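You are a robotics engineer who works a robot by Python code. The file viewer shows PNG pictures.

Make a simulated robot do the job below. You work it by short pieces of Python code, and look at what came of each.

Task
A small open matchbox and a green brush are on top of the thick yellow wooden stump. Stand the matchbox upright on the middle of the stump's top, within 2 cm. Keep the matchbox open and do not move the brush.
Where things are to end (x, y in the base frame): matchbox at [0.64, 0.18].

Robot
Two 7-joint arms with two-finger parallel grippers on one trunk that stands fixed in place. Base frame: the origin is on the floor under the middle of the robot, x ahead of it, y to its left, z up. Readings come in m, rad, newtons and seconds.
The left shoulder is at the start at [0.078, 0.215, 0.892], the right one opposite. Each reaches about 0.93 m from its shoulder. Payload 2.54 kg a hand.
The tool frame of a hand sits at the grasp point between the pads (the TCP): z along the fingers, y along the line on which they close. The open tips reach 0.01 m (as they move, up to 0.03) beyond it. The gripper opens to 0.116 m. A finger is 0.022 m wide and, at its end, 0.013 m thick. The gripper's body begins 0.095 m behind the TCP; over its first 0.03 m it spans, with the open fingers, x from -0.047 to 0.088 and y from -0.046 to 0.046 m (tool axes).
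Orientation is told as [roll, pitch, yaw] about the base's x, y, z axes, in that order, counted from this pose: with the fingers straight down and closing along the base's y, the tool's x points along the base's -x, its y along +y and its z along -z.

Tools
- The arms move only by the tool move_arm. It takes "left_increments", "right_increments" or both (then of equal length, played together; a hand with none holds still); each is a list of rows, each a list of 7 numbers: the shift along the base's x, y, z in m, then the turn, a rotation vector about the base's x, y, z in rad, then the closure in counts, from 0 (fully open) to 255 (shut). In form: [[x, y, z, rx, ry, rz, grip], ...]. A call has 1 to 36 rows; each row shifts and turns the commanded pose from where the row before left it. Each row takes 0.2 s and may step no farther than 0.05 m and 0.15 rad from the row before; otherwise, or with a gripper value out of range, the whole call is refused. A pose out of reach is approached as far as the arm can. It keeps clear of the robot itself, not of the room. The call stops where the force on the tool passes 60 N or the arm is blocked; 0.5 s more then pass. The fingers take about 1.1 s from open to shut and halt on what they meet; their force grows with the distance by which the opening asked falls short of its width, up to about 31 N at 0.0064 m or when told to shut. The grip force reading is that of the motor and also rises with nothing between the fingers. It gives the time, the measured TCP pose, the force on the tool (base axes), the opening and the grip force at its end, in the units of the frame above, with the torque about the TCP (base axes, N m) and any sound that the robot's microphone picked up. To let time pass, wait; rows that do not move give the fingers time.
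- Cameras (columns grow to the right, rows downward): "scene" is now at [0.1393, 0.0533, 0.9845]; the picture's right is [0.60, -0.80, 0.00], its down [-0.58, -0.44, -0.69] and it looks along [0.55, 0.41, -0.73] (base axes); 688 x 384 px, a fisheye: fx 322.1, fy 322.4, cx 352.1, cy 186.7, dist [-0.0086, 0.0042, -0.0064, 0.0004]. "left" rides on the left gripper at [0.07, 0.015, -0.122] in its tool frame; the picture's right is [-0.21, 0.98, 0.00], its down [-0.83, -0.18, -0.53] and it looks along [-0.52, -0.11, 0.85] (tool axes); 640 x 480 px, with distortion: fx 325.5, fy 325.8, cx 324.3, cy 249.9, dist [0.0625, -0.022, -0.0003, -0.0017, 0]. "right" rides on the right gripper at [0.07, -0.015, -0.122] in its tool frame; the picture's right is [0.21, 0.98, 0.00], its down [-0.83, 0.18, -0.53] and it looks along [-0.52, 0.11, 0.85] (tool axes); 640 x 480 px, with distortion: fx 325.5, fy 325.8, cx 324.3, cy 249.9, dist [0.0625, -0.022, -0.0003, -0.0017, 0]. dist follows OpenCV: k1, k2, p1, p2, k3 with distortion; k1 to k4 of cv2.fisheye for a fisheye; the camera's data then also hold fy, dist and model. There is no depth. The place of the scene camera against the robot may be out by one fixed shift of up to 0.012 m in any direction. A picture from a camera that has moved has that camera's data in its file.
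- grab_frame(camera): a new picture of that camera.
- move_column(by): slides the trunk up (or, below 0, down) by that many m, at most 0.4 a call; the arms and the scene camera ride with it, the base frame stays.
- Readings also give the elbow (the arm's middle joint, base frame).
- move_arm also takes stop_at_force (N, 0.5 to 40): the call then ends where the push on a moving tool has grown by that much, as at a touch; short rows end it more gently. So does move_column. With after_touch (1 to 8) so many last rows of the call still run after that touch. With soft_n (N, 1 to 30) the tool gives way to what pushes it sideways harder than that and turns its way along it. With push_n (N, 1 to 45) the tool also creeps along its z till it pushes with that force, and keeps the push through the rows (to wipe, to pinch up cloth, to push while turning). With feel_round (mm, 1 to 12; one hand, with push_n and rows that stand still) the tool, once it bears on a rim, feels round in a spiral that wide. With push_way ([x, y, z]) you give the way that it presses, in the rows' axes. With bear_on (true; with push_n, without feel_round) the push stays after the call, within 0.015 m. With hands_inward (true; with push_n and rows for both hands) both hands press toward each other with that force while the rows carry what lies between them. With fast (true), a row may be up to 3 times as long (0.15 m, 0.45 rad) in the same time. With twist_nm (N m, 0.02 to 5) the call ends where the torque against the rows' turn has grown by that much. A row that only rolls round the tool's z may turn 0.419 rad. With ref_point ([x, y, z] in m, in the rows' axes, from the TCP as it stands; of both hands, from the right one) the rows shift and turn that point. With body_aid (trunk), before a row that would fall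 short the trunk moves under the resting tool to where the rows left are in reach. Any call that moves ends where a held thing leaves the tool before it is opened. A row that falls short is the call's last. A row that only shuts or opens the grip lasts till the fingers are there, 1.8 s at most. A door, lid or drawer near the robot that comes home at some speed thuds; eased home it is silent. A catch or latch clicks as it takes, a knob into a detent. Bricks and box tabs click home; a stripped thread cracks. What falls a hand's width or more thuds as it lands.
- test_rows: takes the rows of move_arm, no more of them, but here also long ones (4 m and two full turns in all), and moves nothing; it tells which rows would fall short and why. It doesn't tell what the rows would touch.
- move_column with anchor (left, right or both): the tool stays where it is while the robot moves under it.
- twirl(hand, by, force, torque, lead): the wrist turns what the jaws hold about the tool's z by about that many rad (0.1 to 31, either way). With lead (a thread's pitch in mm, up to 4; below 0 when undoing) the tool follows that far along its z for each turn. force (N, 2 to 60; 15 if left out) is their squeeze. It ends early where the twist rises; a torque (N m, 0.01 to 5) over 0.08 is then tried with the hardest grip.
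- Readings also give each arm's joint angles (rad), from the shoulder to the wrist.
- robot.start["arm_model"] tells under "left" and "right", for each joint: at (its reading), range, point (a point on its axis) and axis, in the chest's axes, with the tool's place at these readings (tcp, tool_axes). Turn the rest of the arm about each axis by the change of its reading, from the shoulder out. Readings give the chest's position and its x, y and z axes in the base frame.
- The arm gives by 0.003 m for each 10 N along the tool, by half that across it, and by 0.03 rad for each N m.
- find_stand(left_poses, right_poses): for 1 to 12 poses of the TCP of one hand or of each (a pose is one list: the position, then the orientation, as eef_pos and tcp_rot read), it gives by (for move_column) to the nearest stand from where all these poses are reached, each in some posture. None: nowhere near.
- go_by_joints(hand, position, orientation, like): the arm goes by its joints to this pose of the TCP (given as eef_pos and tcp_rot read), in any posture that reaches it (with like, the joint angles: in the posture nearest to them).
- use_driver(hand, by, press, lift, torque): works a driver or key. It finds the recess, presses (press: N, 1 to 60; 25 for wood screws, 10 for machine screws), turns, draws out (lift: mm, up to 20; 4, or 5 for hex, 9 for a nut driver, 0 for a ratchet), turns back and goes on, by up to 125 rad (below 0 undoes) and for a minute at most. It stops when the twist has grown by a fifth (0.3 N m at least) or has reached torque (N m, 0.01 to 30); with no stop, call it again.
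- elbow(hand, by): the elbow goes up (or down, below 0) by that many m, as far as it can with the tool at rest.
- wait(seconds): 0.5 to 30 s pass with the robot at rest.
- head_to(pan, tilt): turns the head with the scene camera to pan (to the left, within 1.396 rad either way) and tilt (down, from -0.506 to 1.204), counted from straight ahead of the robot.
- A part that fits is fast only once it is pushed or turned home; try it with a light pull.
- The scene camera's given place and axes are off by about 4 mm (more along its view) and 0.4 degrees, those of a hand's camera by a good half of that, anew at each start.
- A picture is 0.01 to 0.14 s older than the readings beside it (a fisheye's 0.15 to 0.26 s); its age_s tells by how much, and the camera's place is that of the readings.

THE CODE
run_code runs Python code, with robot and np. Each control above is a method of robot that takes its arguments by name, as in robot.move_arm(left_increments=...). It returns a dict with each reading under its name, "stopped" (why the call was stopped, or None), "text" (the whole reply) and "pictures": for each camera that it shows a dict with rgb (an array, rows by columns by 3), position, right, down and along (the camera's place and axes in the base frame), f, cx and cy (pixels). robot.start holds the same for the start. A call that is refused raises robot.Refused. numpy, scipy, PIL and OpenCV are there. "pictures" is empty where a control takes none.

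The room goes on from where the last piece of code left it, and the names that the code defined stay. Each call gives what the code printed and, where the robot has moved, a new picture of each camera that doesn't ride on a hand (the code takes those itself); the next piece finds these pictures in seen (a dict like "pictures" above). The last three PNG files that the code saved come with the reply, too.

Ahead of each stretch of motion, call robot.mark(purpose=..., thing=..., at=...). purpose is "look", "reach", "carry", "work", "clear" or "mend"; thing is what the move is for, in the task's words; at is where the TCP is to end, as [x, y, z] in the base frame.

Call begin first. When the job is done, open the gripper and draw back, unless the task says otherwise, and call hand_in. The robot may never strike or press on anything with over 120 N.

Request:
begin()

```text
The code runs in /workdir/runs/start0.
time: 0.0
left_eef_pos: [0.3956, 0.3352, 0.8722]
left_tcp_rot: [0.0, 0.0, 0.0]
left_ft_force: [0.5, -0.1, -0.7]
left_ft_torque: [0.01, -0.02, 0.03]
left_grip_width: 0.1159
left_gripper_force: 0.0
left_joint angles: [-0.04, 2.121, 0.4, 2.018, 2.213, -1.613, 0.585]
left_elbow: [0.1021, 0.5083, 1.0807]
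right_eef_pos: [0.6124, -0.0952, 0.7932]
right_tcp_rot: [0.0, 0.001, -0.001]
right_ft_force: [0.4, 0.6, -0.9]
right_ft_torque: [-0.01, 0.0, -0.01]
right_grip_width: 0.1161
right_gripper_force: 0.1
right_joint angles: [1.658, 0.429, -1.311, 1.349, -1.557, 1.876, -2.21]
right_elbow: [0.404, -0.3432, 0.9255]
trunk travel left (down, up): [-0.129, 0.16]
chest position: [0.048, -0.0002, 0.8925]
chest axes: [[1.0, 0.0002, 0.0], [-0.0002, 1.0, 0.0], [0.0, 0.0, 1.0]]
head pan, tilt: [0.642, 0.815]
at 0 s; pictures: scene
```

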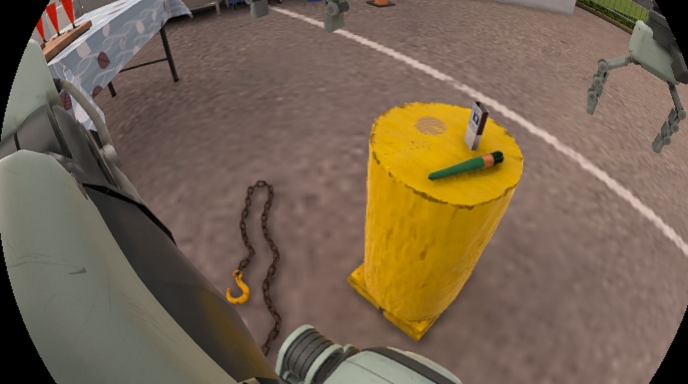

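```python
import cv2, numpy as np
from PIL import Image
print(robot.start.keys())
s=robot.start['pictures']['scene']
print({k:v for k,v in s.items() if k!='rgb'})
Image.fromarray(s['rgb']).crop((350,70,550,230)).resize((1200,960),Image.BICUBIC).save('s.png')
P0={}
for c in ['left','right']:
    r=robot.grab_frame(camera=c)
    p=r['pictures'][c]; P0[c]=p
    print({k:v for k,v in p.items() if k!='rgb'})
    Image.fromarray(p['rgb']).save(c+'.png')
print(robot.start['arm_model'])
```

```text
dict_keys(['stopped', 'text', 'time', 'left_eef_pos', 'left_tcp_rot', 'left_ft_force', 'left_ft_torque', 'left_grip_width', 'left_gripper_force', 'left_joint angles', 'left_elbow', 'right_eef_pos', 'right_tcp_rot', 'right_ft_force', 'right_ft_torque', 'right_grip_width', 'right_gripper_force', 'right_joint angles', 'right_elbow', 'trunk travel left (down, up)', 'chest position', 'chest axes', 'head pan, tilt', 'pictures', 'arm_model'])
{'position': array([0.1393, 0.0533, 0.9845]), 'right': array([ 0.599 , -0.8008,  0.    ]), 'down': array([-0.5827, -0.4359, -0.6859]), 'along': array([ 0.5493,  0.4108, -0.7277]), 'f': 322.1, 'cx': 352.1, 'cy': 186.7, 'fy': 322.4, 'dist': array([-0.0086,  0.0042, -0.0064,  0.0004]), 'model': 'fisheye', 'age_s': 0.237}
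{'position': array([0.3258, 0.3514, 0.9935]), 'right': array([ 2.131e-01,  9.771e-01, -5.000e-04]), 'down': array([ 0.8253, -0.1797,  0.5353]), 'along': array([ 0.5228, -0.1145, -0.8447]), 'f': 325.5, 'cx': 324.3, 'cy': 249.9, 'fy': 325.8, 'dist': array([ 0.0625, -0.022 , -0.0003, -0.0017,  0.    ]), 'model': 'radial', 'age_s': 0.024}
{'position': array([ 0.5417, -0.1094,  0.9151]), 'right': array([-2.137e-01,  9.769e-01,  4.000e-04]), 'down': array([0.8258, 0.1805, 0.5342]), 'along': array([ 0.5219,  0.1144, -0.8453]), 'f': 325.5, 'cx': 324.3, 'cy': 249.9, 'fy': 325.8, 'dist': array([ 0.0625, -0.022 , -0.0003, -0.0017,  0.    ]), 'model': 'radial', 'age_s': 0.015}
{'left': {'at': [-0.03979, 2.1204, 0.4002, 2.01673, 2.21308, -1.61216, 0.58469], 'range': [[-1.15192, 2.96706], [-0.40143, 2.56563], [-2.56563, 2.56563], [0.03491, 2.51327], [-2.86234, 2.86234], [-2.00713, 2.00713], [-3.00197, 3.00197]], 'point': [[0.03, 0.1506, 0.0], [0.03, 0.215, 0.0], [0.0322, 0.3045, 0.0548], [0.0559, 0.5094, 0.1886], [0.155, 0.463, 0.205], [0.3477, 0.3355, 0.2146], [0.3477, 0.3355, 0.1596]], 'axis': [[0.0, -1.0, 0.0], [0.9992, 0.0, -0.0397], [-0.0208, -0.8528, -0.5219], [0.3581, 0.481, -0.8002], [-0.8332, 0.5514, -0.0414], [-0.5519, -0.8339, 0.0002], [0.0, 0.0003, 1.0]], 'slides': [False, False, False, False, False, False, False], 'tcp': [0.3476, 0.3355, -0.0204], 'tool_axes': [[-1.0, -0.0001, 0.0], [-0.0001, 1.0, -0.0003], [0.0, -0.0003, -1.0]]}, 'right': {'at': [1.65806, 0.42987, -1.31092, 1.34966, -1.55666, 1.87693, -2.20906], 'range': [[-1.15192, 2.96706], [-0.40143, 2.56563], [-2.56563, 2.56563], [0.03491, 2.51327], [-2.86234, 2.86234], [-2.00713, 2.00713], [-3.00197, 3.00197]], 'point': [[0.03, -0.1506, 0.0], [0.03, -0.215, 0.0], [0.1251, -0.2588, 0.0083], [0.3545, -0.3433, 0.0335],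 [0.4324, -0.272, 0.0666], [0.5637, -0.095, 0.1363], [0.5637, -0.0949, 0.0813]], 'axis': [[0.0, -1.0, 0.0], [0.0871, 0.0, -0.9962], [0.9056, -0.4168, 0.0792], [-0.1909, -0.2336, 0.9534], [0.5682, 0.7657, 0.3014], [-0.803, 0.5959, 0.0001], [-0.0001, 0.0, -1.0]], 'slides': [False, False, False, False, False, False, False], 'tcp': [0.5637, -0.0949, -0.0987], 'tool_axes': [[-1.0, 0.0002, 0.0001], [0.0002, 1.0, 0.0], [-0.0001, 0.0, -1.0]]}}
at 0 s; pictures: s.png, left.png, right.png
```

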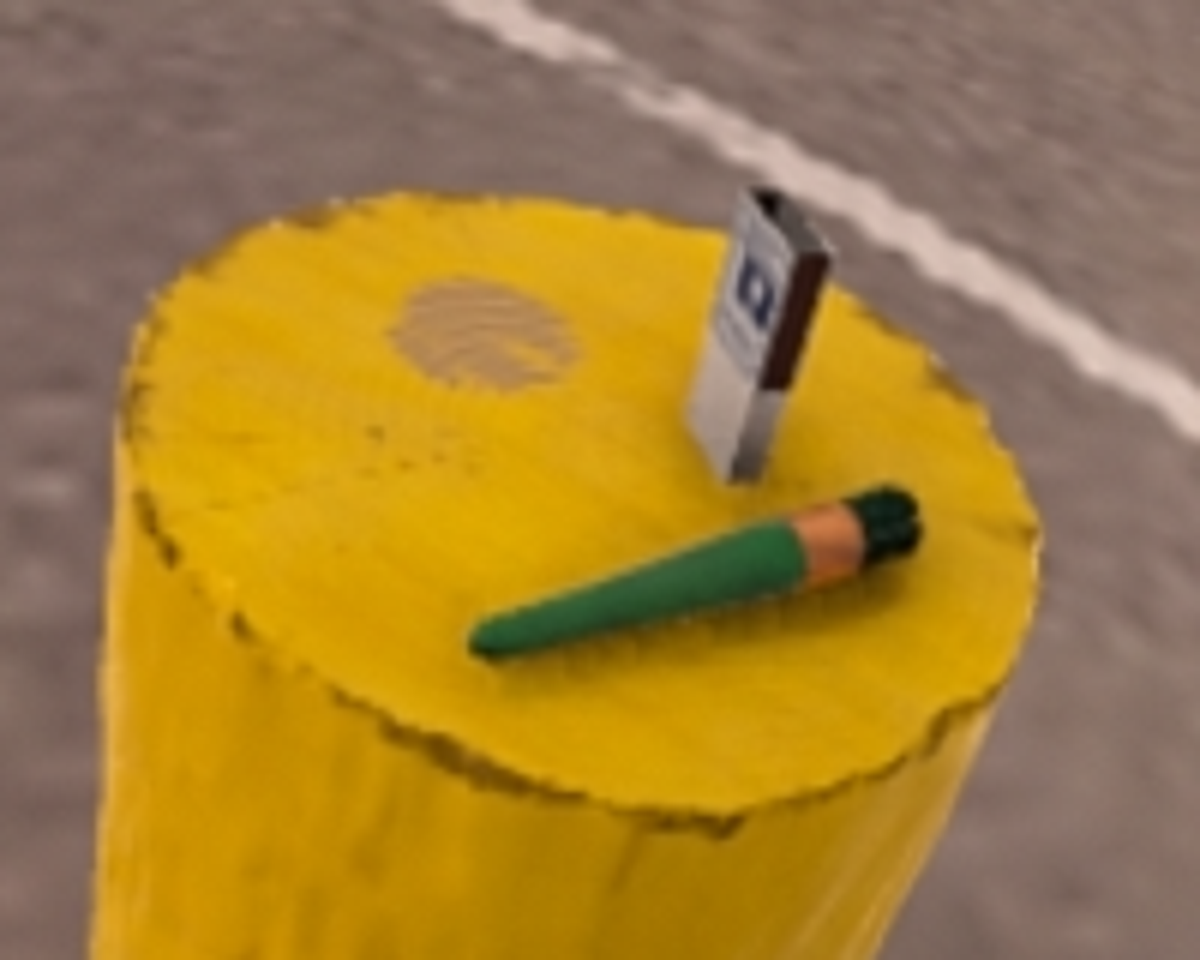

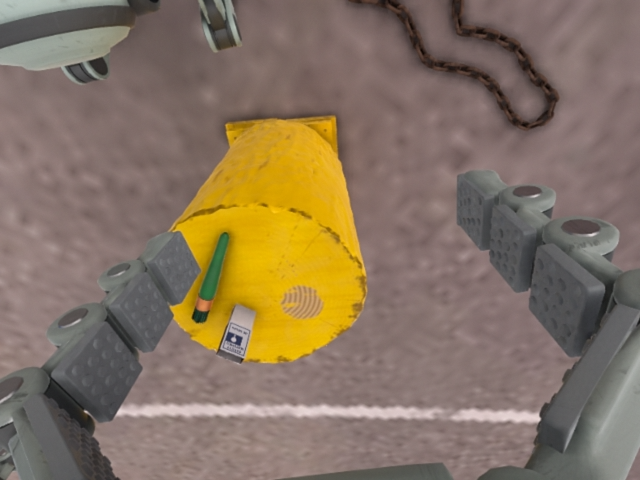

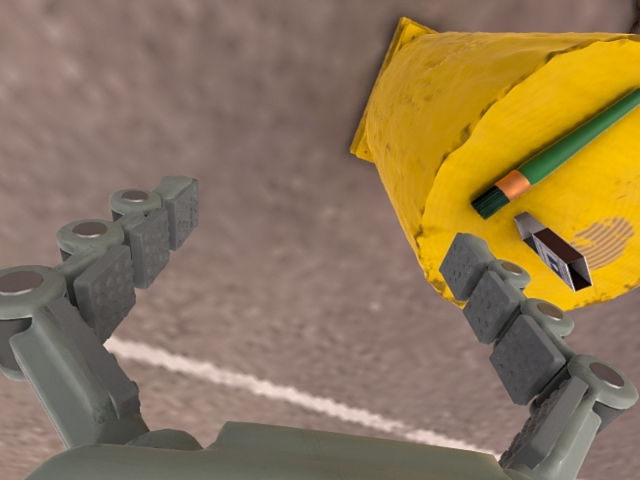

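```python
P0['scene']=s
def zoom(p,box,k,name):
    im=Image.fromarray(p['rgb']).crop(box).resize(((box[2]-box[0])*k,(box[3]-box[1])*k),Image.BICUBIC)
    a=np.array(im).copy()
    for u in range((box[0]//10+1)*10,box[2],10):
        x=int((u-box[0]+.5)*k); cv2.line(a,(x,0),(x,8),(0,0,255),1); cv2.putText(a,str(u),(x-14,22),0,.4,(0,0,255),1)
    for v in range((box[1]//10+1)*10,box[3],10):
        y=int((v-box[1]+.5)*k); cv2.line(a,(0,y),(8,y),(0,0,255),1); cv2.putText(a,str(v),(10,y+4),0,.4,(0,0,255),1)
    Image.fromarray(a).save(name)
zoom(P0['left'],(200,290,280,370),12,'l.png')
zoom(P0['right'],(500,200,600,300),10,'r.png')
zoom(s,(445,90,515,160),14,'s.png')
```

```text
at 0 s; pictures: l.png, r.png, s.png
```

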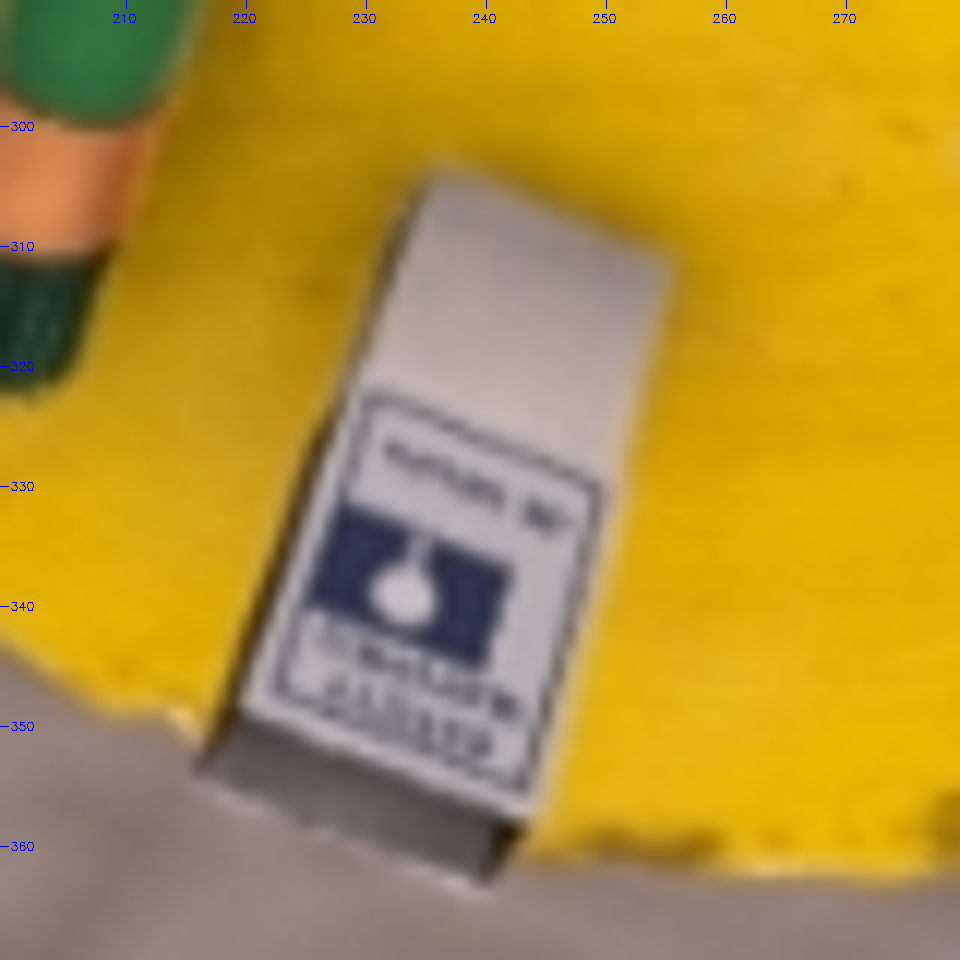

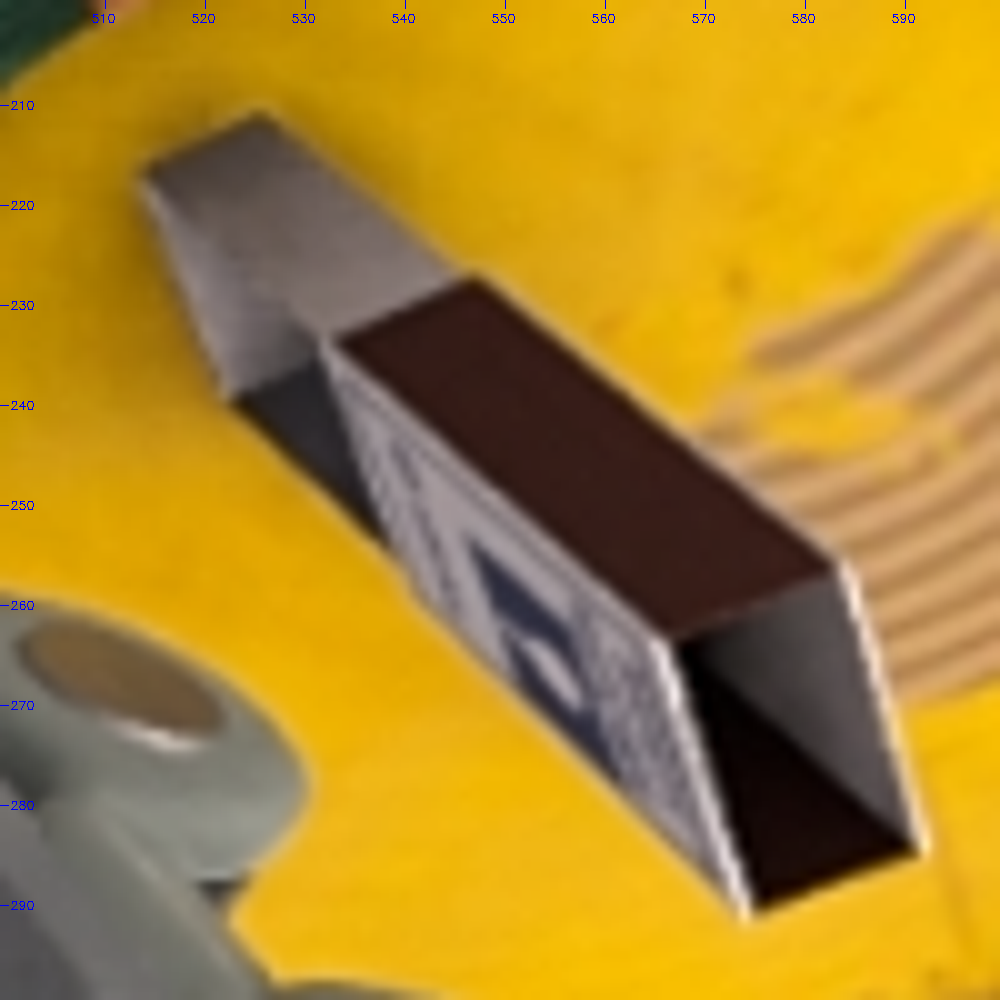

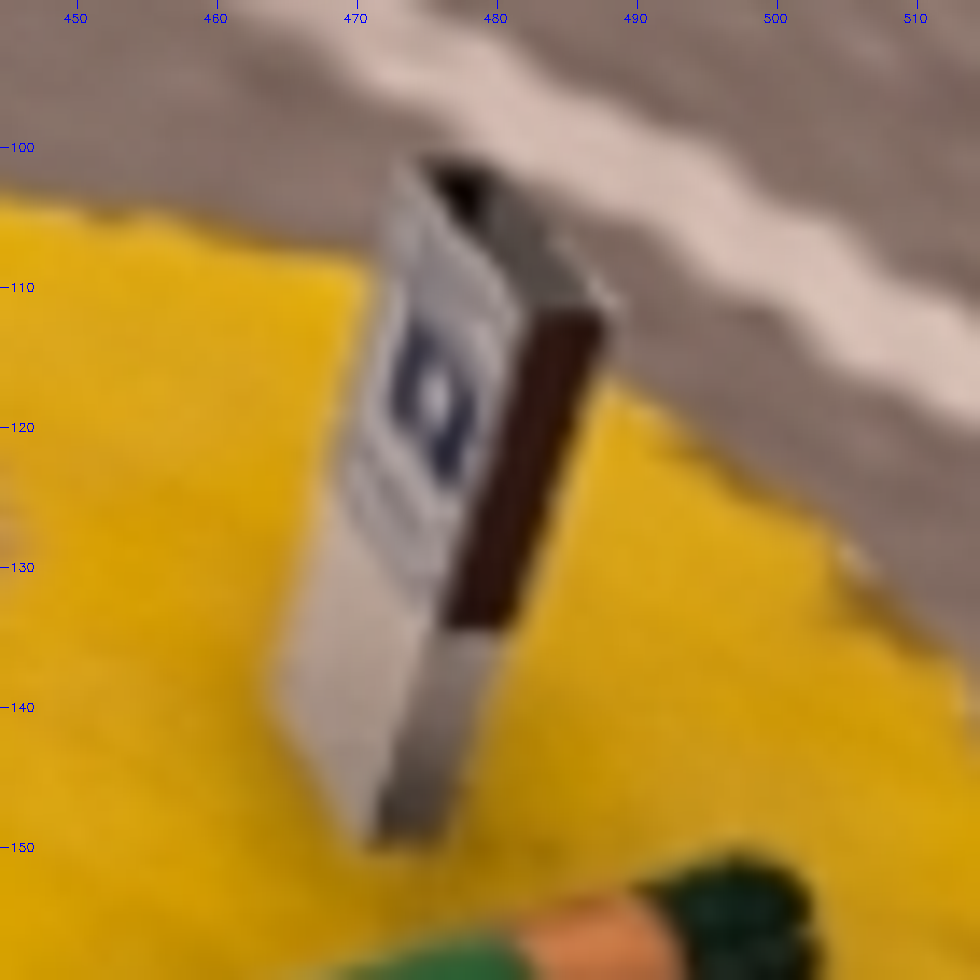

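```python
from scipy.spatial.transform import Rotation as Rot
from scipy.optimize import least_squares
def Kof(p): return np.array([[p['f'],0,p['cx']],[0,p['fy'],p['cy']],[0,0,1.]])
def Rof(p): return np.array([p['right'],p['down'],p['along']])
def ray(p,uv):
    a=np.array(uv,float).reshape(1,1,2)
    if p['model']=='fisheye': n=cv2.fisheye.undistortPoints(a,Kof(p),np.array(p['dist']))
    else: n=cv2.undistortPoints(a,Kof(p),np.array(p['dist']))
    d=Rof(p).T@np.array([*n.ravel(),1]); return np.array(p['position']),d/np.linalg.norm(d)
def proj(p,X):
    X=np.atleast_2d(X); c=(X-p['position'])@Rof(p).T
    if p['model']=='fisheye': u,_=cv2.fisheye.projectPoints(c.reshape(-1,1,3),np.zeros(3),np.zeros(3),Kof(p),np.array(p['dist']))
    else: u,_=cv2.projectPoints(c.reshape(-1,1,3),np.zeros(3),np.zeros(3),Kof(p),np.array(p['dist']))
    return u.reshape(-1,2)
def tri(obs):
    A=np.zeros((3,3));b=np.zeros(3);rs=[]
    for p,uv in obs:
        o,d=ray(p,uv);M=np.eye(3)-np.outer(d,d);A+=M;b+=M@o;rs.append((o,M))
    X=np.linalg.solve(A,b);return X,[round(float(np.linalg.norm(M@(X-o))),4) for o,M in rs]
def onz(p,uv,z):
    o,d=ray(p,uv);return o+d*(z-o[2])/d[2]
L,R,S=P0['left'],P0['right'],P0['scene']
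obs={'A':[(L,(219.5,348.5)),(R,(584,255.7)),(S,(482.5,111.7))],
'B':[(L,(215.5,354)),(R,(565.7,263.7)),(S,(488.5,111.3))],
'C':[(L,(240,364)),(R,(574.3,291.5)),(S,(479.5,100.7))],
'D':[(L,(244,357.7)),(R,(592.3,285)),(S,(473.5,100.5))],
'Am':[(L,(228.7,321)),(R,(547.3,226.7)),(S,(476,134.3))],
'Ab':[(L,(235.5,303)),(R,(525.7,210.5)),(S,(470.5,150.5))]}
np.set_printoptions(precision=4,suppress=True)
for k,o in obs.items(): print(k,tri(o),tri(o[:2]))
```

```text
A (array([0.6439, 0.1377, 0.6866]), [0.0031, 0.005, 0.0072]) (array([0.6444, 0.1342, 0.683 ]), [0.0001, 0.0001])
B (array([0.6539, 0.1284, 0.6865]), [0.0037, 0.0052, 0.0077]) (array([0.6544, 0.1245, 0.6828]), [0.0005, 0.0005])
C (array([0.68  , 0.1544, 0.6861]), [0.0031, 0.0055, 0.0077]) (array([0.6808, 0.1504, 0.6827]), [0.0004, 0.0004])
D (array([0.6695, 0.164 , 0.6866]), [0.0035, 0.0053, 0.0078]) (array([0.6702, 0.1602, 0.6828]), [0.0002, 0.0002])
Am (array([0.6439, 0.1373, 0.6355]), [0.0035, 0.005, 0.0074]) (array([0.6443, 0.1339, 0.6313]), [0.0006, 0.0006])
Ab (array([0.6447, 0.1382, 0.5951]), [0.004, 0.0047, 0.0072]) (array([0.6453, 0.1347, 0.5911]), [0.0013, 0.0013])
at 0 s; pictures: none, as the robot has not moved
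```

```python
zt=0.591
def ortho(p,z,x0=0.46,x1=0.84,y0=-0.02,y1=0.38,res=0.0005):
    xs=np.arange(x1,x0,-res);ys=np.arange(y1,y0,-res)
    X,Y=np.meshgrid(xs,ys,indexing='ij')
    uv=proj(p,np.c_[X.ravel(),Y.ravel(),np.full(X.size,z)]).astype(np.float32).reshape(*X.shape,2)
    a=cv2.remap(p['rgb'],uv[...,0],uv[...,1],cv2.INTER_CUBIC)
    f=lambda x,y:(int((y1-y)/res),int((x1-x)/res))
    for x in np.arange(0.5,0.84,0.05): cv2.line(a,f(x,y1),f(x,y0),(0,0,255),1);cv2.putText(a,'%.2f'%x,f(x,y1),0,.5,(0,0,255),1)
    for y in np.arange(0,0.38,0.05): cv2.line(a,f(x0,y),f(x1,y),(0,0,255),1);cv2.putText(a,'%.2f'%y,f(x1-.01,y),0,.5,(0,0,255),1)
    cv2.circle(a,f(.64,.18),int(.02/res),(255,0,0),1);cv2.circle(a,f(.64,.18),int(.14/res),(255,0,0),1)
    return a
Image.fromarray(np.hstack([ortho(L,zt),ortho(R,zt)])).save('o.png')
print(tri([(L,(199.5,321)),(R,(477,209))]))
print(onz(L,(225,233),zt+.005))
for uv in [(525.7,210.5),(513.3,217),(522,239.5)]: print(onz(R,uv,zt))
for uv in [(235.5,303),(256,311)]: print(onz(L,uv,zt))
```

```text
(array([0.6512, 0.0752, 0.6084]), [0.0017, 0.0017])
[0.5153 0.1686 0.596 ]
[0.6466 0.1357 0.591 ]
[0.6564 0.127  0.591 ]
[0.6802 0.151  0.591 ]
[0.6438 0.1346 0.591 ]
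[0.6675 0.1612 0.591 ]
at 0 s; pictures: o.png
```

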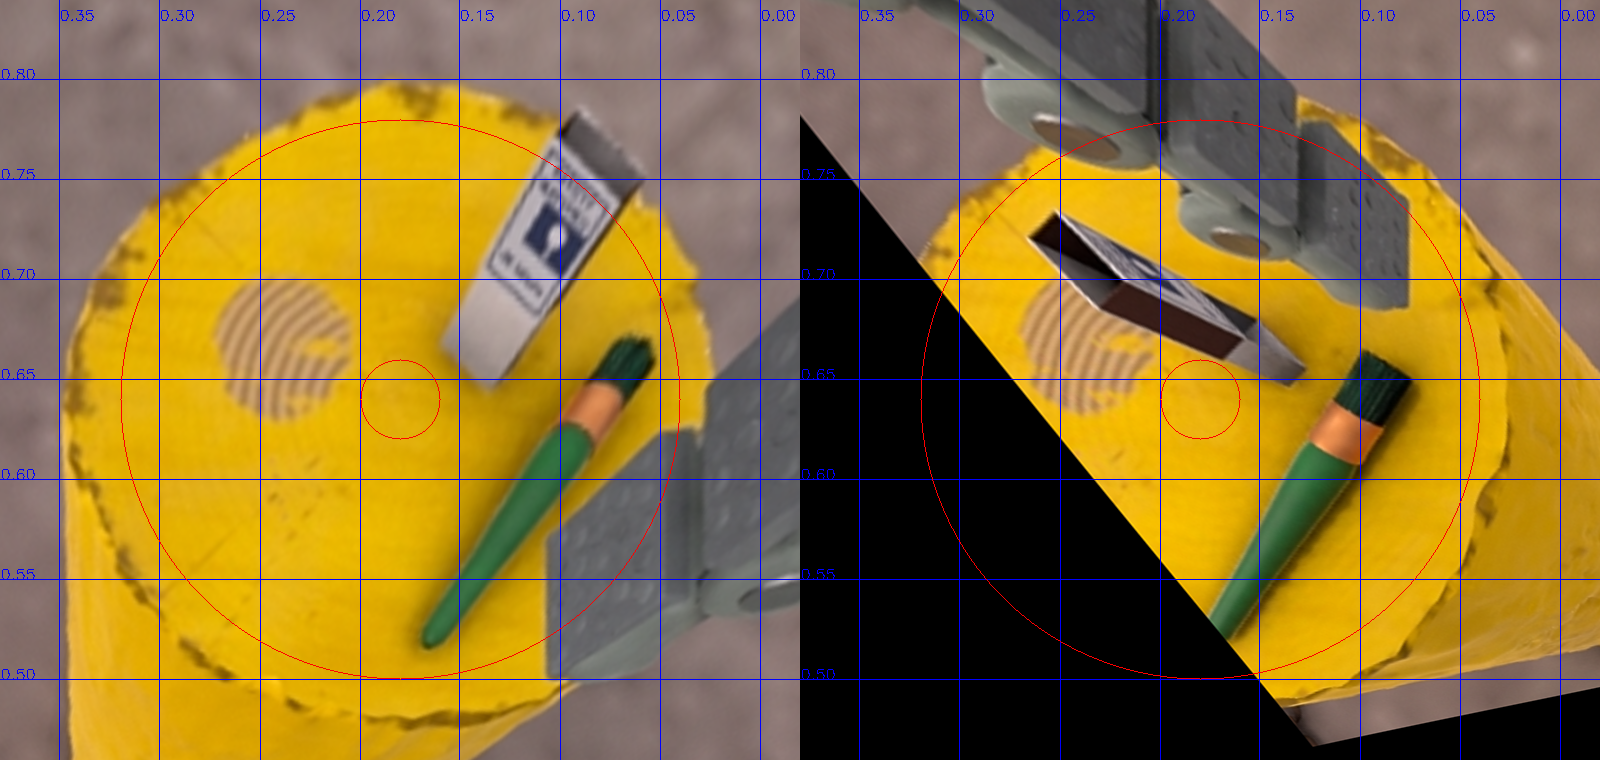

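```python
box=np.array([0.6625,0.1425])
def ease(n):
    t=np.linspace(0,1,n+1);return t*t*(3-2*t)
p0=np.array(robot.start['left_eef_pos'])
pre=np.array([*box,0.735])
ctrl=np.array([box[0]-0.03,box[1]+0.02,0.83])
def bez(a,c,b,n):
    u=np.linspace(0,1,400)[:,None];Q=(1-u)**2*a+2*u*(1-u)*c+u*u*b
    sl=np.r_[0,np.cumsum(np.linalg.norm(np.diff(Q,axis=0),axis=1))]
    e=ease(n)*sl[-1];return np.array([np.interp(e,sl,Q[:,i]) for i in range(3)]).T
n=13
Q=bez(p0,ctrl,pre,n);e=ease(n)
yaw=-np.radians(45.2)
rows=[[*(Q[i+1]-Q[i]),0,0,yaw*(e[i+1]-e[i]),int(round(100*e[i+1]))] for i in range(n)]
rows=[[float(v) for v in r] for r in rows]
print(np.array(rows))
print(robot.test_rows(left_increments=rows+[[0,0,-0.075,0,0,0,100],[-0.0225,0.0375,0,0,0,0,100],[0,0,0.12,0,0,0,100]])['text'])
```

```text
[[  0.005   -0.0036  -0.0009   0.       0.      -0.0133   2.    ]
 [  0.0138  -0.0101  -0.0026   0.       0.      -0.037    6.    ]
 [  0.021   -0.0153  -0.0043   0.       0.      -0.0564  14.    ]
 [  0.0266  -0.0193  -0.0061   0.       0.      -0.0715  23.    ]
 [  0.0304  -0.0221  -0.008    0.       0.      -0.0822  33.    ]
 [  0.0325  -0.0236  -0.0102   0.       0.      -0.0887  44.    ]
 [  0.0329  -0.0238  -0.0126   0.       0.      -0.0908  56.    ]
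 [  0.0313  -0.0226  -0.0152   0.       0.      -0.0887  67.    ]
 [  0.0277  -0.0199  -0.0178   0.       0.      -0.0822  77.    ]
 [  0.0219  -0.0157  -0.0197   0.       0.      -0.0715  86.    ]
 [  0.0146  -0.0103  -0.0194   0.       0.      -0.0564  94.    ]
 [  0.0073  -0.005   -0.0148   0.       0.      -0.037   98.    ]
 [  0.002   -0.0014  -0.0057   0.       0.      -0.0133 100.    ]]
left hand would fall short: row 10, 11, 12, 13, 14, 15, 16 (row 10: joint 1, 2 at its end (1 is at the shoulder); short by 0.027 m and 0.052 rad; another posture of the arm reaches the last pose; with body_aid the robot looks for a place from which the rows are in reach)
at 0 s; pictures: scene
```

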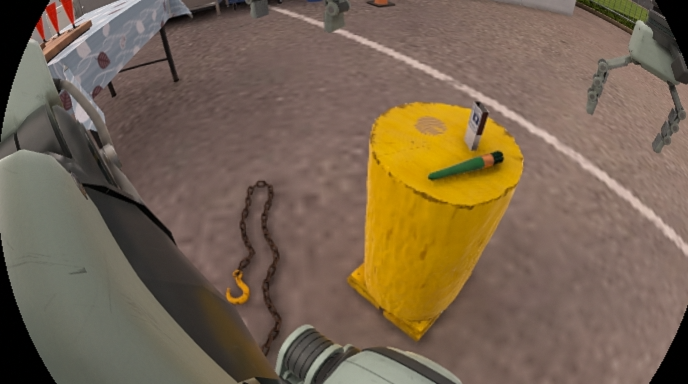

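```python
pr=np.array(robot.start['right_eef_pos'])
def mk(p0,ctrl,pre,rv,n,g0,g1):
    Q=bez(p0,ctrl,pre,n);e=ease(n)
    return [[float(v) for v in [*(Q[i+1]-Q[i]),*(np.array(rv)*(e[i+1]-e[i])),int(round(g0+(g1-g0)*e[i+1]))]] for i in range(n)]
tail=[[0,0,-0.075,0,0,0,100],[-0.0225,0.0375,0.015,0,0,0,100],[0,0,-0.015,0,0,0,100],[0,0,0.08,0,0,0,100]]
for yw in (-45,45):
    rr=mk(pr,np.array([0.655,0.11,0.79]),pre,[0,0,np.radians(yw)],10,0,100)
    print(yw,robot.test_rows(right_increments=rr+tail)['text'])
    rr=mk(p0,(p0+pre)/2,pre,[0,0,np.radians(yw)],13,0,100)
    print(yw,robot.test_rows(left_increments=rr+tail)['text'])
poses=[[*box,0.735,0,0,-0.79],[*box,0.66,0,0,-0.79],[0.64,0.18,0.66,0,0,-0.79],[0.64,0.18,0.74,0,0,-0.79]]
print(robot.find_stand(right_poses=poses)['text'])
print(robot.find_stand(left_poses=poses)['text'])
```

```text
-45 right hand would fall short: row 13, 14 (row 13: joint 2 at its end (1 is at the shoulder); short by 0.016 m and 0.0 rad; no clear posture reaches the last pose from here; it does with the tool turned by [0.192, -0.192, 0.0] rad about the base axes; with body_aid the robot looks for a place from which the rows are in reach)
-45 left hand would fall short: row 10, 11, 12, 13, 14, 15, 16, 17 (row 10: joint 1, 2 at its end (1 is at the shoulder); short by 0.008 m and 0.017 rad; another posture of the arm reaches the last pose; with body_aid the robot looks for a place from which the rows are in reach)
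45 right hand would fall short: row 8, 9, 10, 11, 12, 13, 14 (row 8: joint 7 at its end (1 is at the shoulder); short by 0.007 m and 0.017 rad; no clear posture reaches the last pose from here; it does with the tool turned by [0.192, -0.192, 0.0] rad about the base axes; with body_aid the robot looks for a place from which the rows are in reach)
45 left hand would fall short: row 10, 11, 12, 13, 14, 15, 16, 17 (row 10: joint 1, 2 at its end (1 is at the shoulder); short by 0.008 m and 0.017 rad; another posture of the arm reaches the last pose; with body_aid the robot looks for a place from which the rows are in reach)
by: None
by: 0.0
at 0 s; pictures: scene
```

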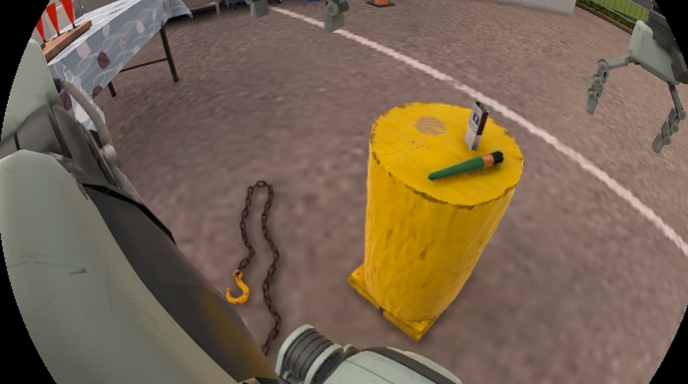

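```python
R0=np.diag([-1.,1,-1])
def orient(yaw,lean):  # lean>0: fingers point forward along the yawed x
    return Rot.from_euler('z',yaw,degrees=True)*Rot.from_euler('y',-lean,degrees=True)
for lean in (15,25,35,45):
    Rr=orient(-45.2,lean); zax=Rr.apply([0,0,-1])
    g=np.array([*box,0.655]);pre=g-0.085*zax
    rr=mk(p0,(p0+pre)/2,pre,Rr.as_rotvec(),13,0,100)
    tl=[[*(g-pre),0,0,0,100],[-0.0225,0.0375,0.015,0,0,0,100],[0,0,-0.015,0,0,0,100],[*(-0.12*zax),0,0,0,100]]
    print(lean,robot.test_rows(left_increments=rr+[[float(v) for v in r] for r in tl])['text'])
```

```text
15 left hand would fall short: row 14 (row 14: joint 1, 2 at its end (1 is at the shoulder); short by 0.023 m and 0.0 rad; another posture of the arm reaches the last pose; with body_aid the robot looks for a place from which the rows are in reach)
25 every row is in reach
35 every row is in reach
45 every row is in reach
at 0 s; pictures: scene
```

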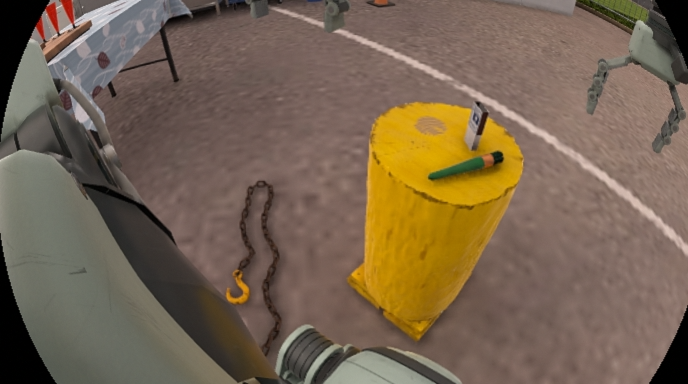

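```python
for uv in [(457,175),(457,222),(487,250),(493,197),(497,205),(490,258),(519,293),(538,232)]:
    o,d=ray(L,uv);X=o+d*(p0[1]+0.058-o[1])/d[1];print(uv,R0@(X-p0))
Rr=orient(-45.2,35); zax=Rr.apply([0,0,-1])
g=np.array([*box,0.650]);pre=g-0.085*zax
c=pre-0.07*zax
rr=mk(p0,c,pre,Rr.as_rotvec(),12,0,100)
print(np.linalg.norm(np.array(rr)[:,:3],axis=1).max(),np.linalg.norm(np.array(rr)[:,3:6],axis=1).max())
t=robot.test_rows(left_increments=rr+[[*map(float,g-pre),0,0,0,100]])['text'];print(t)
if 'every row' in t:
    robot.mark(purpose='reach',thing='matchbox',at=[float(v) for v in pre])
    r=robot.move_arm(left_increments=rr);print(r['text'])
    L1=robot.grab_frame(camera='left')['pictures']['left'];R1=robot.grab_frame(camera='right')['pictures']['right']
    Image.fromarray(L1['rgb']).resize((1280,960),Image.BICUBIC).save('l.png');Image.fromarray(R1['rgb']).save('r.png')
print(pre)
```

```text
(457, 175) [0.0149 0.058  0.0047]
(457, 222) [-0.0063  0.058   0.0045]
(487, 250) [-0.0015  0.058  -0.0254]
(493, 197) [ 0.0193  0.058  -0.0273]
(497, 205) [ 0.018   0.058  -0.0303]
(490, 258) [-0.0031  0.058  -0.028 ]
(519, 293) [-0.0025  0.058  -0.0471]
(538, 232) [ 0.0207  0.058  -0.0517]
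0.039969144402351574 0.12233666539059573
every row is in reach
time: 2.8
left_eef_pos: [0.6294, 0.1759, 0.7177]
left_tcp_rot: [-0.003, -0.606, -0.79]
left_ft_force: [-0.2, 1.0, 0.8]
left_ft_torque: [0.03, -0.03, 0.0]
left_grip_width: 0.0705
left_gripper_force: 0.0
left_joint angles: [-0.927, 2.3, 0.754, 1.794, 2.012, -0.602, -0.131]
left_elbow: [0.2805, 0.4665, 1.0289]
right_eef_pos: [0.6125, -0.0952, 0.7932]
right_tcp_rot: [0.0, 0.001, -0.001]
right_ft_force: [0.6, -0.9, -0.6]
right_ft_torque: [0.0, 0.01, -0.01]
right_grip_width: 0.1161
right_gripper_force: 0.0
right_joint angles: [1.658, 0.429, -1.311, 1.349, -1.557, 1.876, -2.21]
right_elbow: [0.404, -0.3432, 0.9255]
left joints allow a turn about the tool's z of: [2.967, -3.665]
trunk travel left (down, up): [-0.129, 0.16]
chest position: [0.0481, -0.0001, 0.8925]
chest axes: [[1.0, 0.0, -0.0001], [0.0, 1.0, -0.0001], [0.0001, 0.0001, 1.0]]
head pan, tilt: [0.642, 0.815]
[0.6281 0.1771 0.7196]
at 3 s; pictures: scene, l.png, r.png
```

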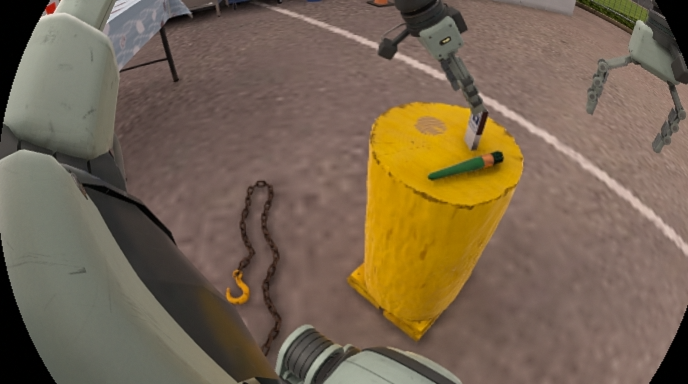

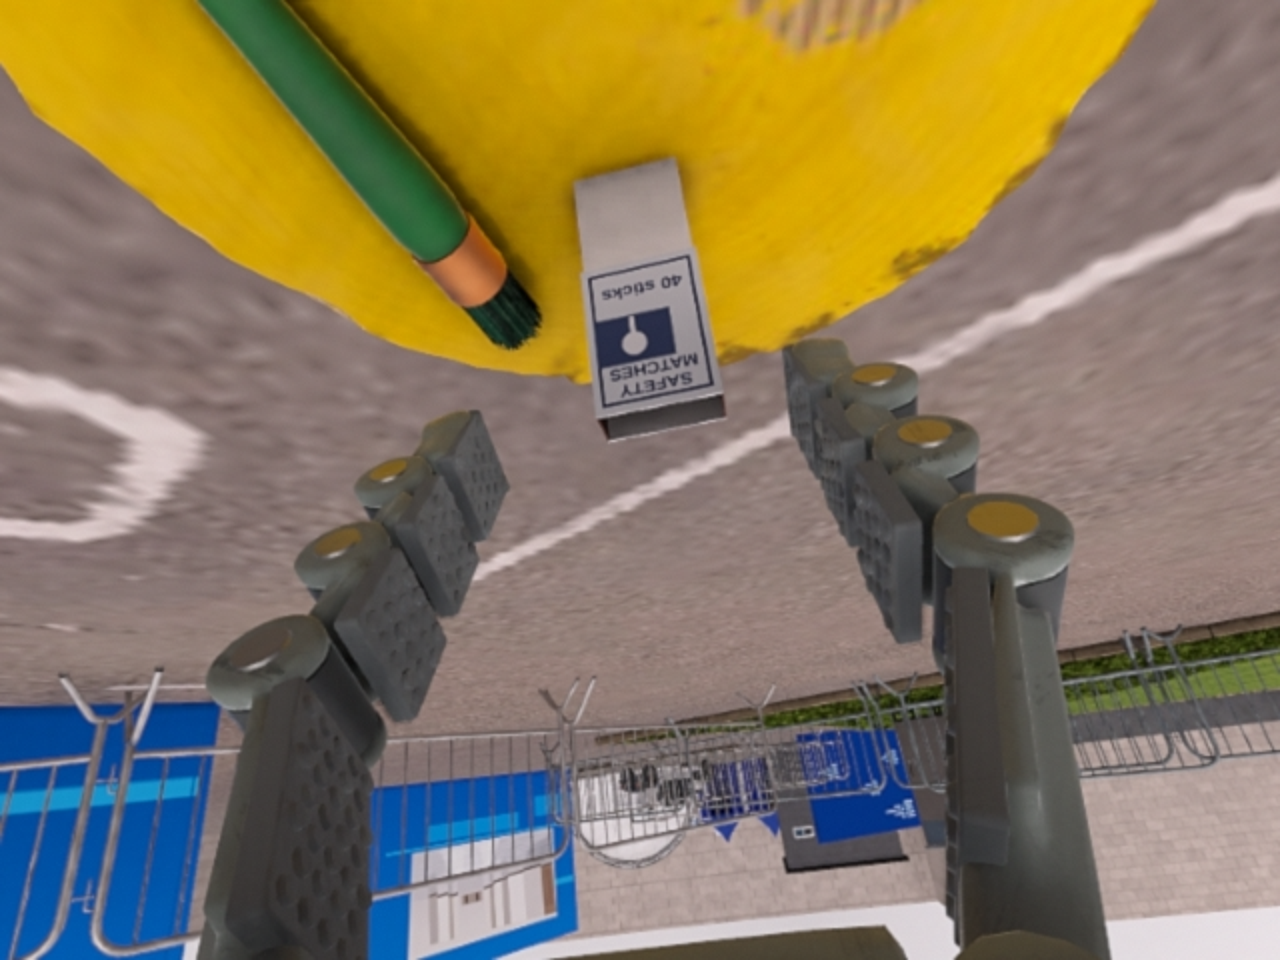

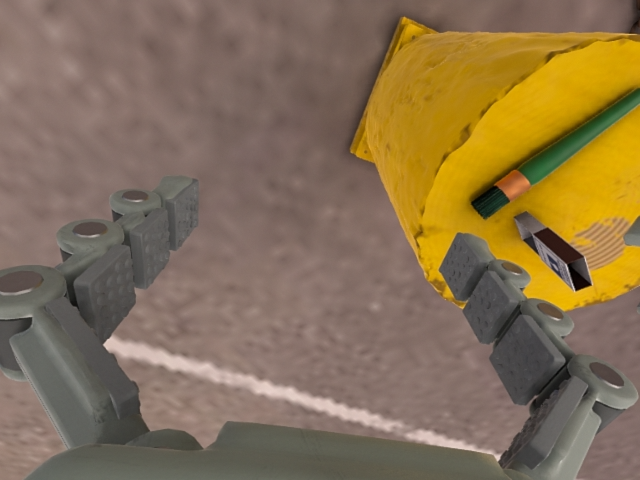

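```python
h=lambda u,v:(u/2-.25,v/2-.25)
new={'A':h(597,419),'B':h(608,442),'C':h(726,418),'D':h(723,392),'Am':h(583,273),'Ab':h(574,182)}
T={}
for k in new:
    T[k],e_=tri(obs[k][:2]+[(L1,new[k])]);print(k,T[k],e_)
print(tri([(L,(256,311)),(L1,h(676,157))]),onz(L1,h(676,157),zt))
pc=np.array(r['left_eef_pos']);Rc=Rot.from_euler('xyz',r['left_tcp_rot']).as_matrix()@R0
for k in T: print(k,Rc.T@(T[k]-pc))
for uv,sg in [(h(478,410),-1),(h(510,486),-1),(h(483,540),-1),(h(446,455),-1),(h(783,348),1),(h(791,432),1)]:
    o,d=ray(L1,uv);o=Rc.T@(o-pc);d=Rc.T@d;print(uv,o+d*(sg*.03525-o[1])/d[1])
```

```text
A [0.6451 0.1361 0.6793] [0.0037, 0.0016, 0.0042]
B [0.6551 0.126  0.6793] [0.0032, 0.0019, 0.0039]
C [0.6819 0.1523 0.6791] [0.0038, 0.0012, 0.0041]
D [0.6715 0.1626 0.6789] [0.004, 0.0016, 0.0043]
Am [0.6449 0.1368 0.6262] [0.0052, 0.002, 0.0057]
Ab [0.6454 0.1376 0.5863] [0.0049, 0.0028, 0.0057]
(array([0.6721, 0.1611, 0.5814]), [0.0043, 0.0043]) [0.6634 0.1713 0.591 ]
A [-0.0104 -0.0167  0.054 ]
B [-0.0221 -0.0167  0.0621]
C [-0.0221  0.0209  0.0623]
D [-0.01    0.0207  0.0541]
Am [ 0.0203 -0.0161  0.0973]
Ab [ 0.0433 -0.0152  0.13  ]
(238.75, 204.75) [ 0.0183 -0.0352  0.0172]
(254.75, 242.75) [-0.0035 -0.0353  0.0185]
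(241.25, 269.75) [-0.0007 -0.0353 -0.0084]
(222.75, 227.25) [ 0.0202 -0.0353 -0.0082]
(391.25, 173.75) [0.0181 0.0352 0.0169]
(395.25, 215.75) [-0.0039  0.0352  0.0191]
at 3 s; pictures: none, as the robot has not moved
```

```python
print({k:v for k,v in L1.items() if k!='rgb'})
print(Rc.T@(L1['position']-pc),Rof(L1)@Rc)
print(R0@(L['position']-p0),Rof(L)@R0)
for uv,sg in [((198,178),-1),((198,224),-1),((174,250),-1),((166,200),-1),((457,233),1),((439,270),1),((458,299),1),((486,266),1)]:
    o,d=ray(R,uv);X=o+d*(pr[1]+sg*0.058-o[1])/d[1];print(uv,R0@(X-pr))
L1b=robot.grab_frame(camera='left');print(L1b['text']);L1b=L1b['pictures']['left']
print({k:v for k,v in L1b.items() if k!='rgb'})
zoom(L1,(260,60,400,230),6,'a.png');zoom(L1b,(260,60,400,230),6,'b.png')
```

```text
{'position': array([0.5513, 0.2791, 0.7774]), 'right': array([0.8187, 0.5615, 0.1202]), 'down': array([ 0.1364, -0.3936,  0.9091]), 'along': array([ 0.5578, -0.7279, -0.3989]), 'f': 325.5, 'cx': 324.3, 'cy': 249.9, 'fy': 325.8, 'dist': array([ 0.0625, -0.022 , -0.0003, -0.0017,  0.    ]), 'model': 'radial', 'age_s': 0.04}
[ 0.0714  0.0168 -0.1222] [[-0.2143  0.9768 -0.0007]
 [-0.8265 -0.1817 -0.5327]
 [-0.5205 -0.1136  0.8463]]
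[ 0.0698  0.0162 -0.1213] [[-0.2131  0.9771  0.0005]
 [-0.8253 -0.1797 -0.5353]
 [-0.5228 -0.1145  0.8447]]
(198, 178) [ 0.0086 -0.058   0.019 ]
(198, 224) [-0.0152 -0.058   0.0196]
(174, 250) [-0.0115 -0.058  -0.0098]
(166, 200) [ 0.0131 -0.058  -0.0152]
(457, 233) [0.014 0.058 0.004]
(439, 270) [-0.0061  0.058   0.0035]
(458, 299) [-0.0041  0.058  -0.0194]
(486, 266) [ 0.016   0.058  -0.0238]
taken
{'position': array([0.5513, 0.2791, 0.7774]), 'right': array([0.8187, 0.5615, 0.1202]), 'down': array([ 0.1364, -0.3936,  0.9091]), 'along': array([ 0.5578, -0.7279, -0.3989]), 'f': 325.5, 'cx': 324.3, 'cy': 249.9, 'fy': 325.8, 'dist': array([ 0.0625, -0.022 , -0.0003, -0.0017,  0.    ]), 'model': 'radial', 'age_s': 0.04}
at 3 s; pictures: a.png, b.png
```

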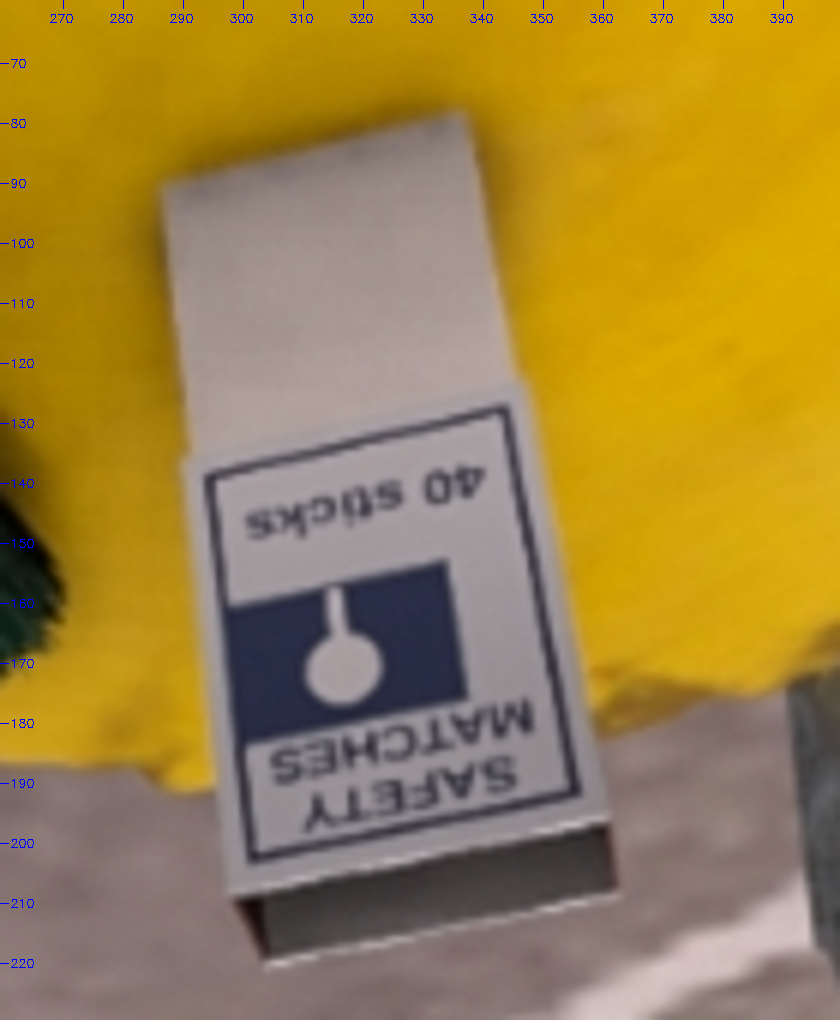

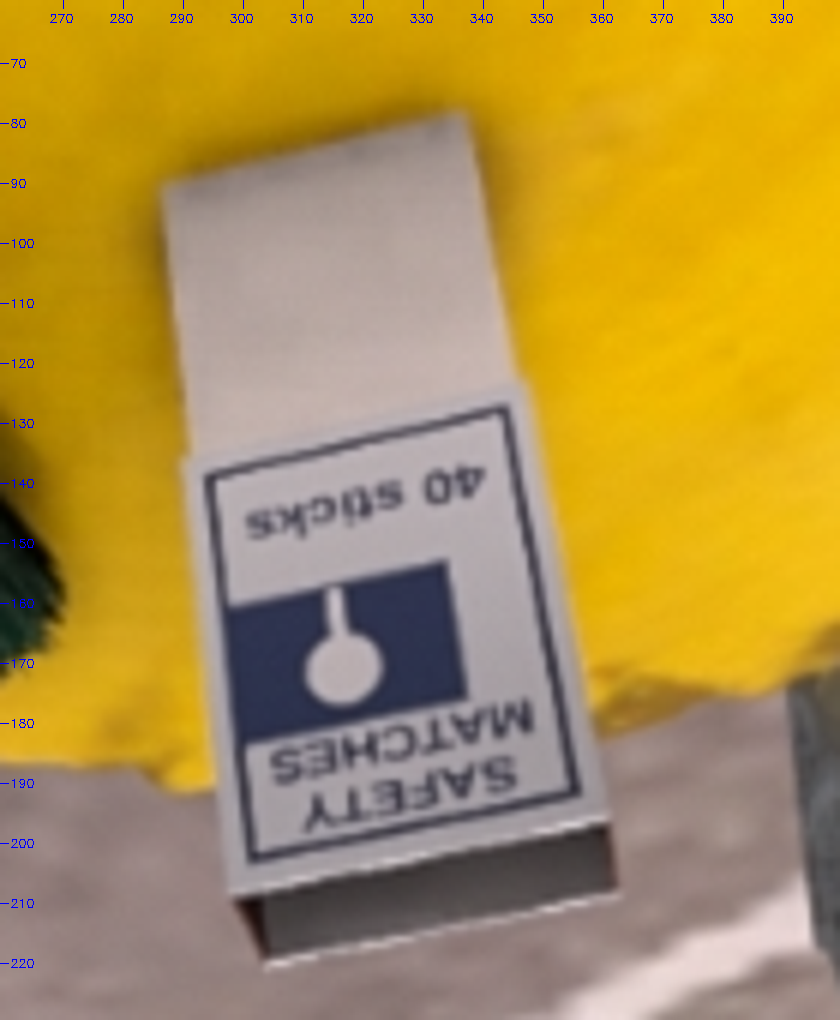

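```python
def adj(p,m):
    q=dict(p);Rm=Rof(p);q['position']=np.array(p['position'])+Rm.T@m[:3]
    Rn=Rot.from_rotvec(m[3:]).as_matrix().T@Rm;q['right'],q['down'],q['along']=Rn;return q
def corners(b):
    x,y,z0,a,w,t,H,hm=b;u=np.array([np.cos(a),np.sin(a),0]);v=np.array([np.sin(a),-np.cos(a),0]);c=np.array([x,y,z0]);Z=np.array([0,0,1.])
    o={}
    for k,(i,j) in dict(A=(-1,-1),B=(-1,1),C=(1,1),D=(1,-1)).items():
        o[k]=c+i*w/2*u+j*t/2*v+H*Z;o[k+'m']=c+i*w/2*u+j*t/2*v+hm*Z;o[k+'b']=c+i*(w/2-.0007)*u+j*(t/2-.0007)*v
    return o
views=[('l',L,dict(A=(219.5,348.5),B=(215.5,354),C=(240,364),D=(244,357.7),Am=(228.7,321),Ab=(235.5,303),Db=(256,311))),
('r',R,dict(A=(584,255.7),B=(565.7,263.7),C=(574.3,291.5),D=(592.3,285),Am=(547.3,226.7),Bm=(532,233.3),Ab=(525.7,210.5),Bb=(513.3,217),Cb=(522,239.5))),
('s',S,dict(A=(482.5,111.7),B=(488.5,111.3),C=(479.5,100.7),D=(473.5,100.5),Am=(476,134.3),Ab=(470.5,150.5),Bb=(476,150),Db=(463.5,139.5))),
('l',L1,dict(A=(297.7,208.7),B=(303.5,220.7),C=(363,208.5),D=(361.3,196),Am=(290,135.7),Dm=(347.3,122.7),Ab=(286.5,90.3),Db=(337.3,77.8)))]
def res(x,verbose=False):
    m=dict(l=x[0:6],r=x[6:12],s=x[12:18]);C=corners(x[18:26]);out=[]
    for i,(c,p,ob) in enumerate(views):
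        q=adj(adj(p,m[c]),x[30+6*i:36+6*i]);e=np.array([proj(q,C[k])[0]-uv for k,uv in ob.items()]);out+=list(e.ravel()/0.6)
        if verbose: print(c,np.abs(e).max())
    z1,z2,hw,x0=x[26:30]
    for c,p,pp,RR,hy,z,pts in [('l',L,p0,R0,.058,z1,[((457,175),1,1),((457,222),-1,1),((181,231),1,-1),((201,269),-1,-1)]),
        ('r',R,pr,R0,.058,z1,[((198,178),1,-1),((198,224),-1,-1),((457,233),1,1),((439,270),-1,1)]),
        ('l',L1,pc,Rc,.03525,z2,[(h(478,410),1,-1),(h(510,486),-1,-1),(h(783,348),1,1),(h(791,432),-1,1)])]:
        i=[j for j,v in enumerate(views) if v[1] is p][0]
        q=adj(adj(p,m[c]),x[30+6*i:36+6*i]);e=np.array([proj(q,pp+RR@np.array([x0+a*hw,b*hy,z]))[0]-uv for uv,a,b in pts]);out+=list(e.ravel()/2)
        if verbose: print('f',c,np.abs(e).max())
    sg=np.array([.0025]*3+[.0045]*3)
    out+=list(x[0:6]/sg)+list(x[6:12]/sg)+list(x[12:18]/np.array([.008]*3+[.007]*3))+[(hw-.011)/.001,x0/.005]
    out+=list(x[30:]/np.tile([.0007]*3+[.002]*3,len(views)))
    return np.array(out)
x0=np.r_[np.zeros(18),.6625,.1425,.59,.785,.037,.014,.092,.04,.01,.02,.011,0,np.zeros(6*len(views))]
so=least_squares(res,x0,x_scale=.001);x=so.x;res(x,True)
sd=np.sqrt(np.diag(np.linalg.inv(so.jac.T@so.jac)))
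print(so.cost);print(x[:18].reshape(3,6));print(x[18:30]);print(sd[18:30])
```

```text
l 0.8657063341486833
r 0.7704992132658788
s 0.7208066887208133
l 0.44502215336166273
f l 0.9538044848528671
f r 1.3425491897876327
f l 0.7560141806480658
17.52560909792681
[[ 0.0003  0.0003  0.0067  0.0017  0.0056 -0.0009]
 [-0.0027 -0.0001 -0.0017  0.0032  0.0016 -0.0029]
 [ 0.0001  0.0107  0.0012 -0.0036  0.0016  0.0029]]
[0.6635 0.1465 0.5838 0.7891 0.0369 0.0145 0.0936 0.0401 0.0084 0.0241
 0.0106 0.0023]
[0.001  0.001  0.0018 0.007  0.0003 0.0003 0.0006 0.0005 0.0015 0.0024
 0.0003 0.0013]
at 3 s; pictures: none, as the robot has not moved
```

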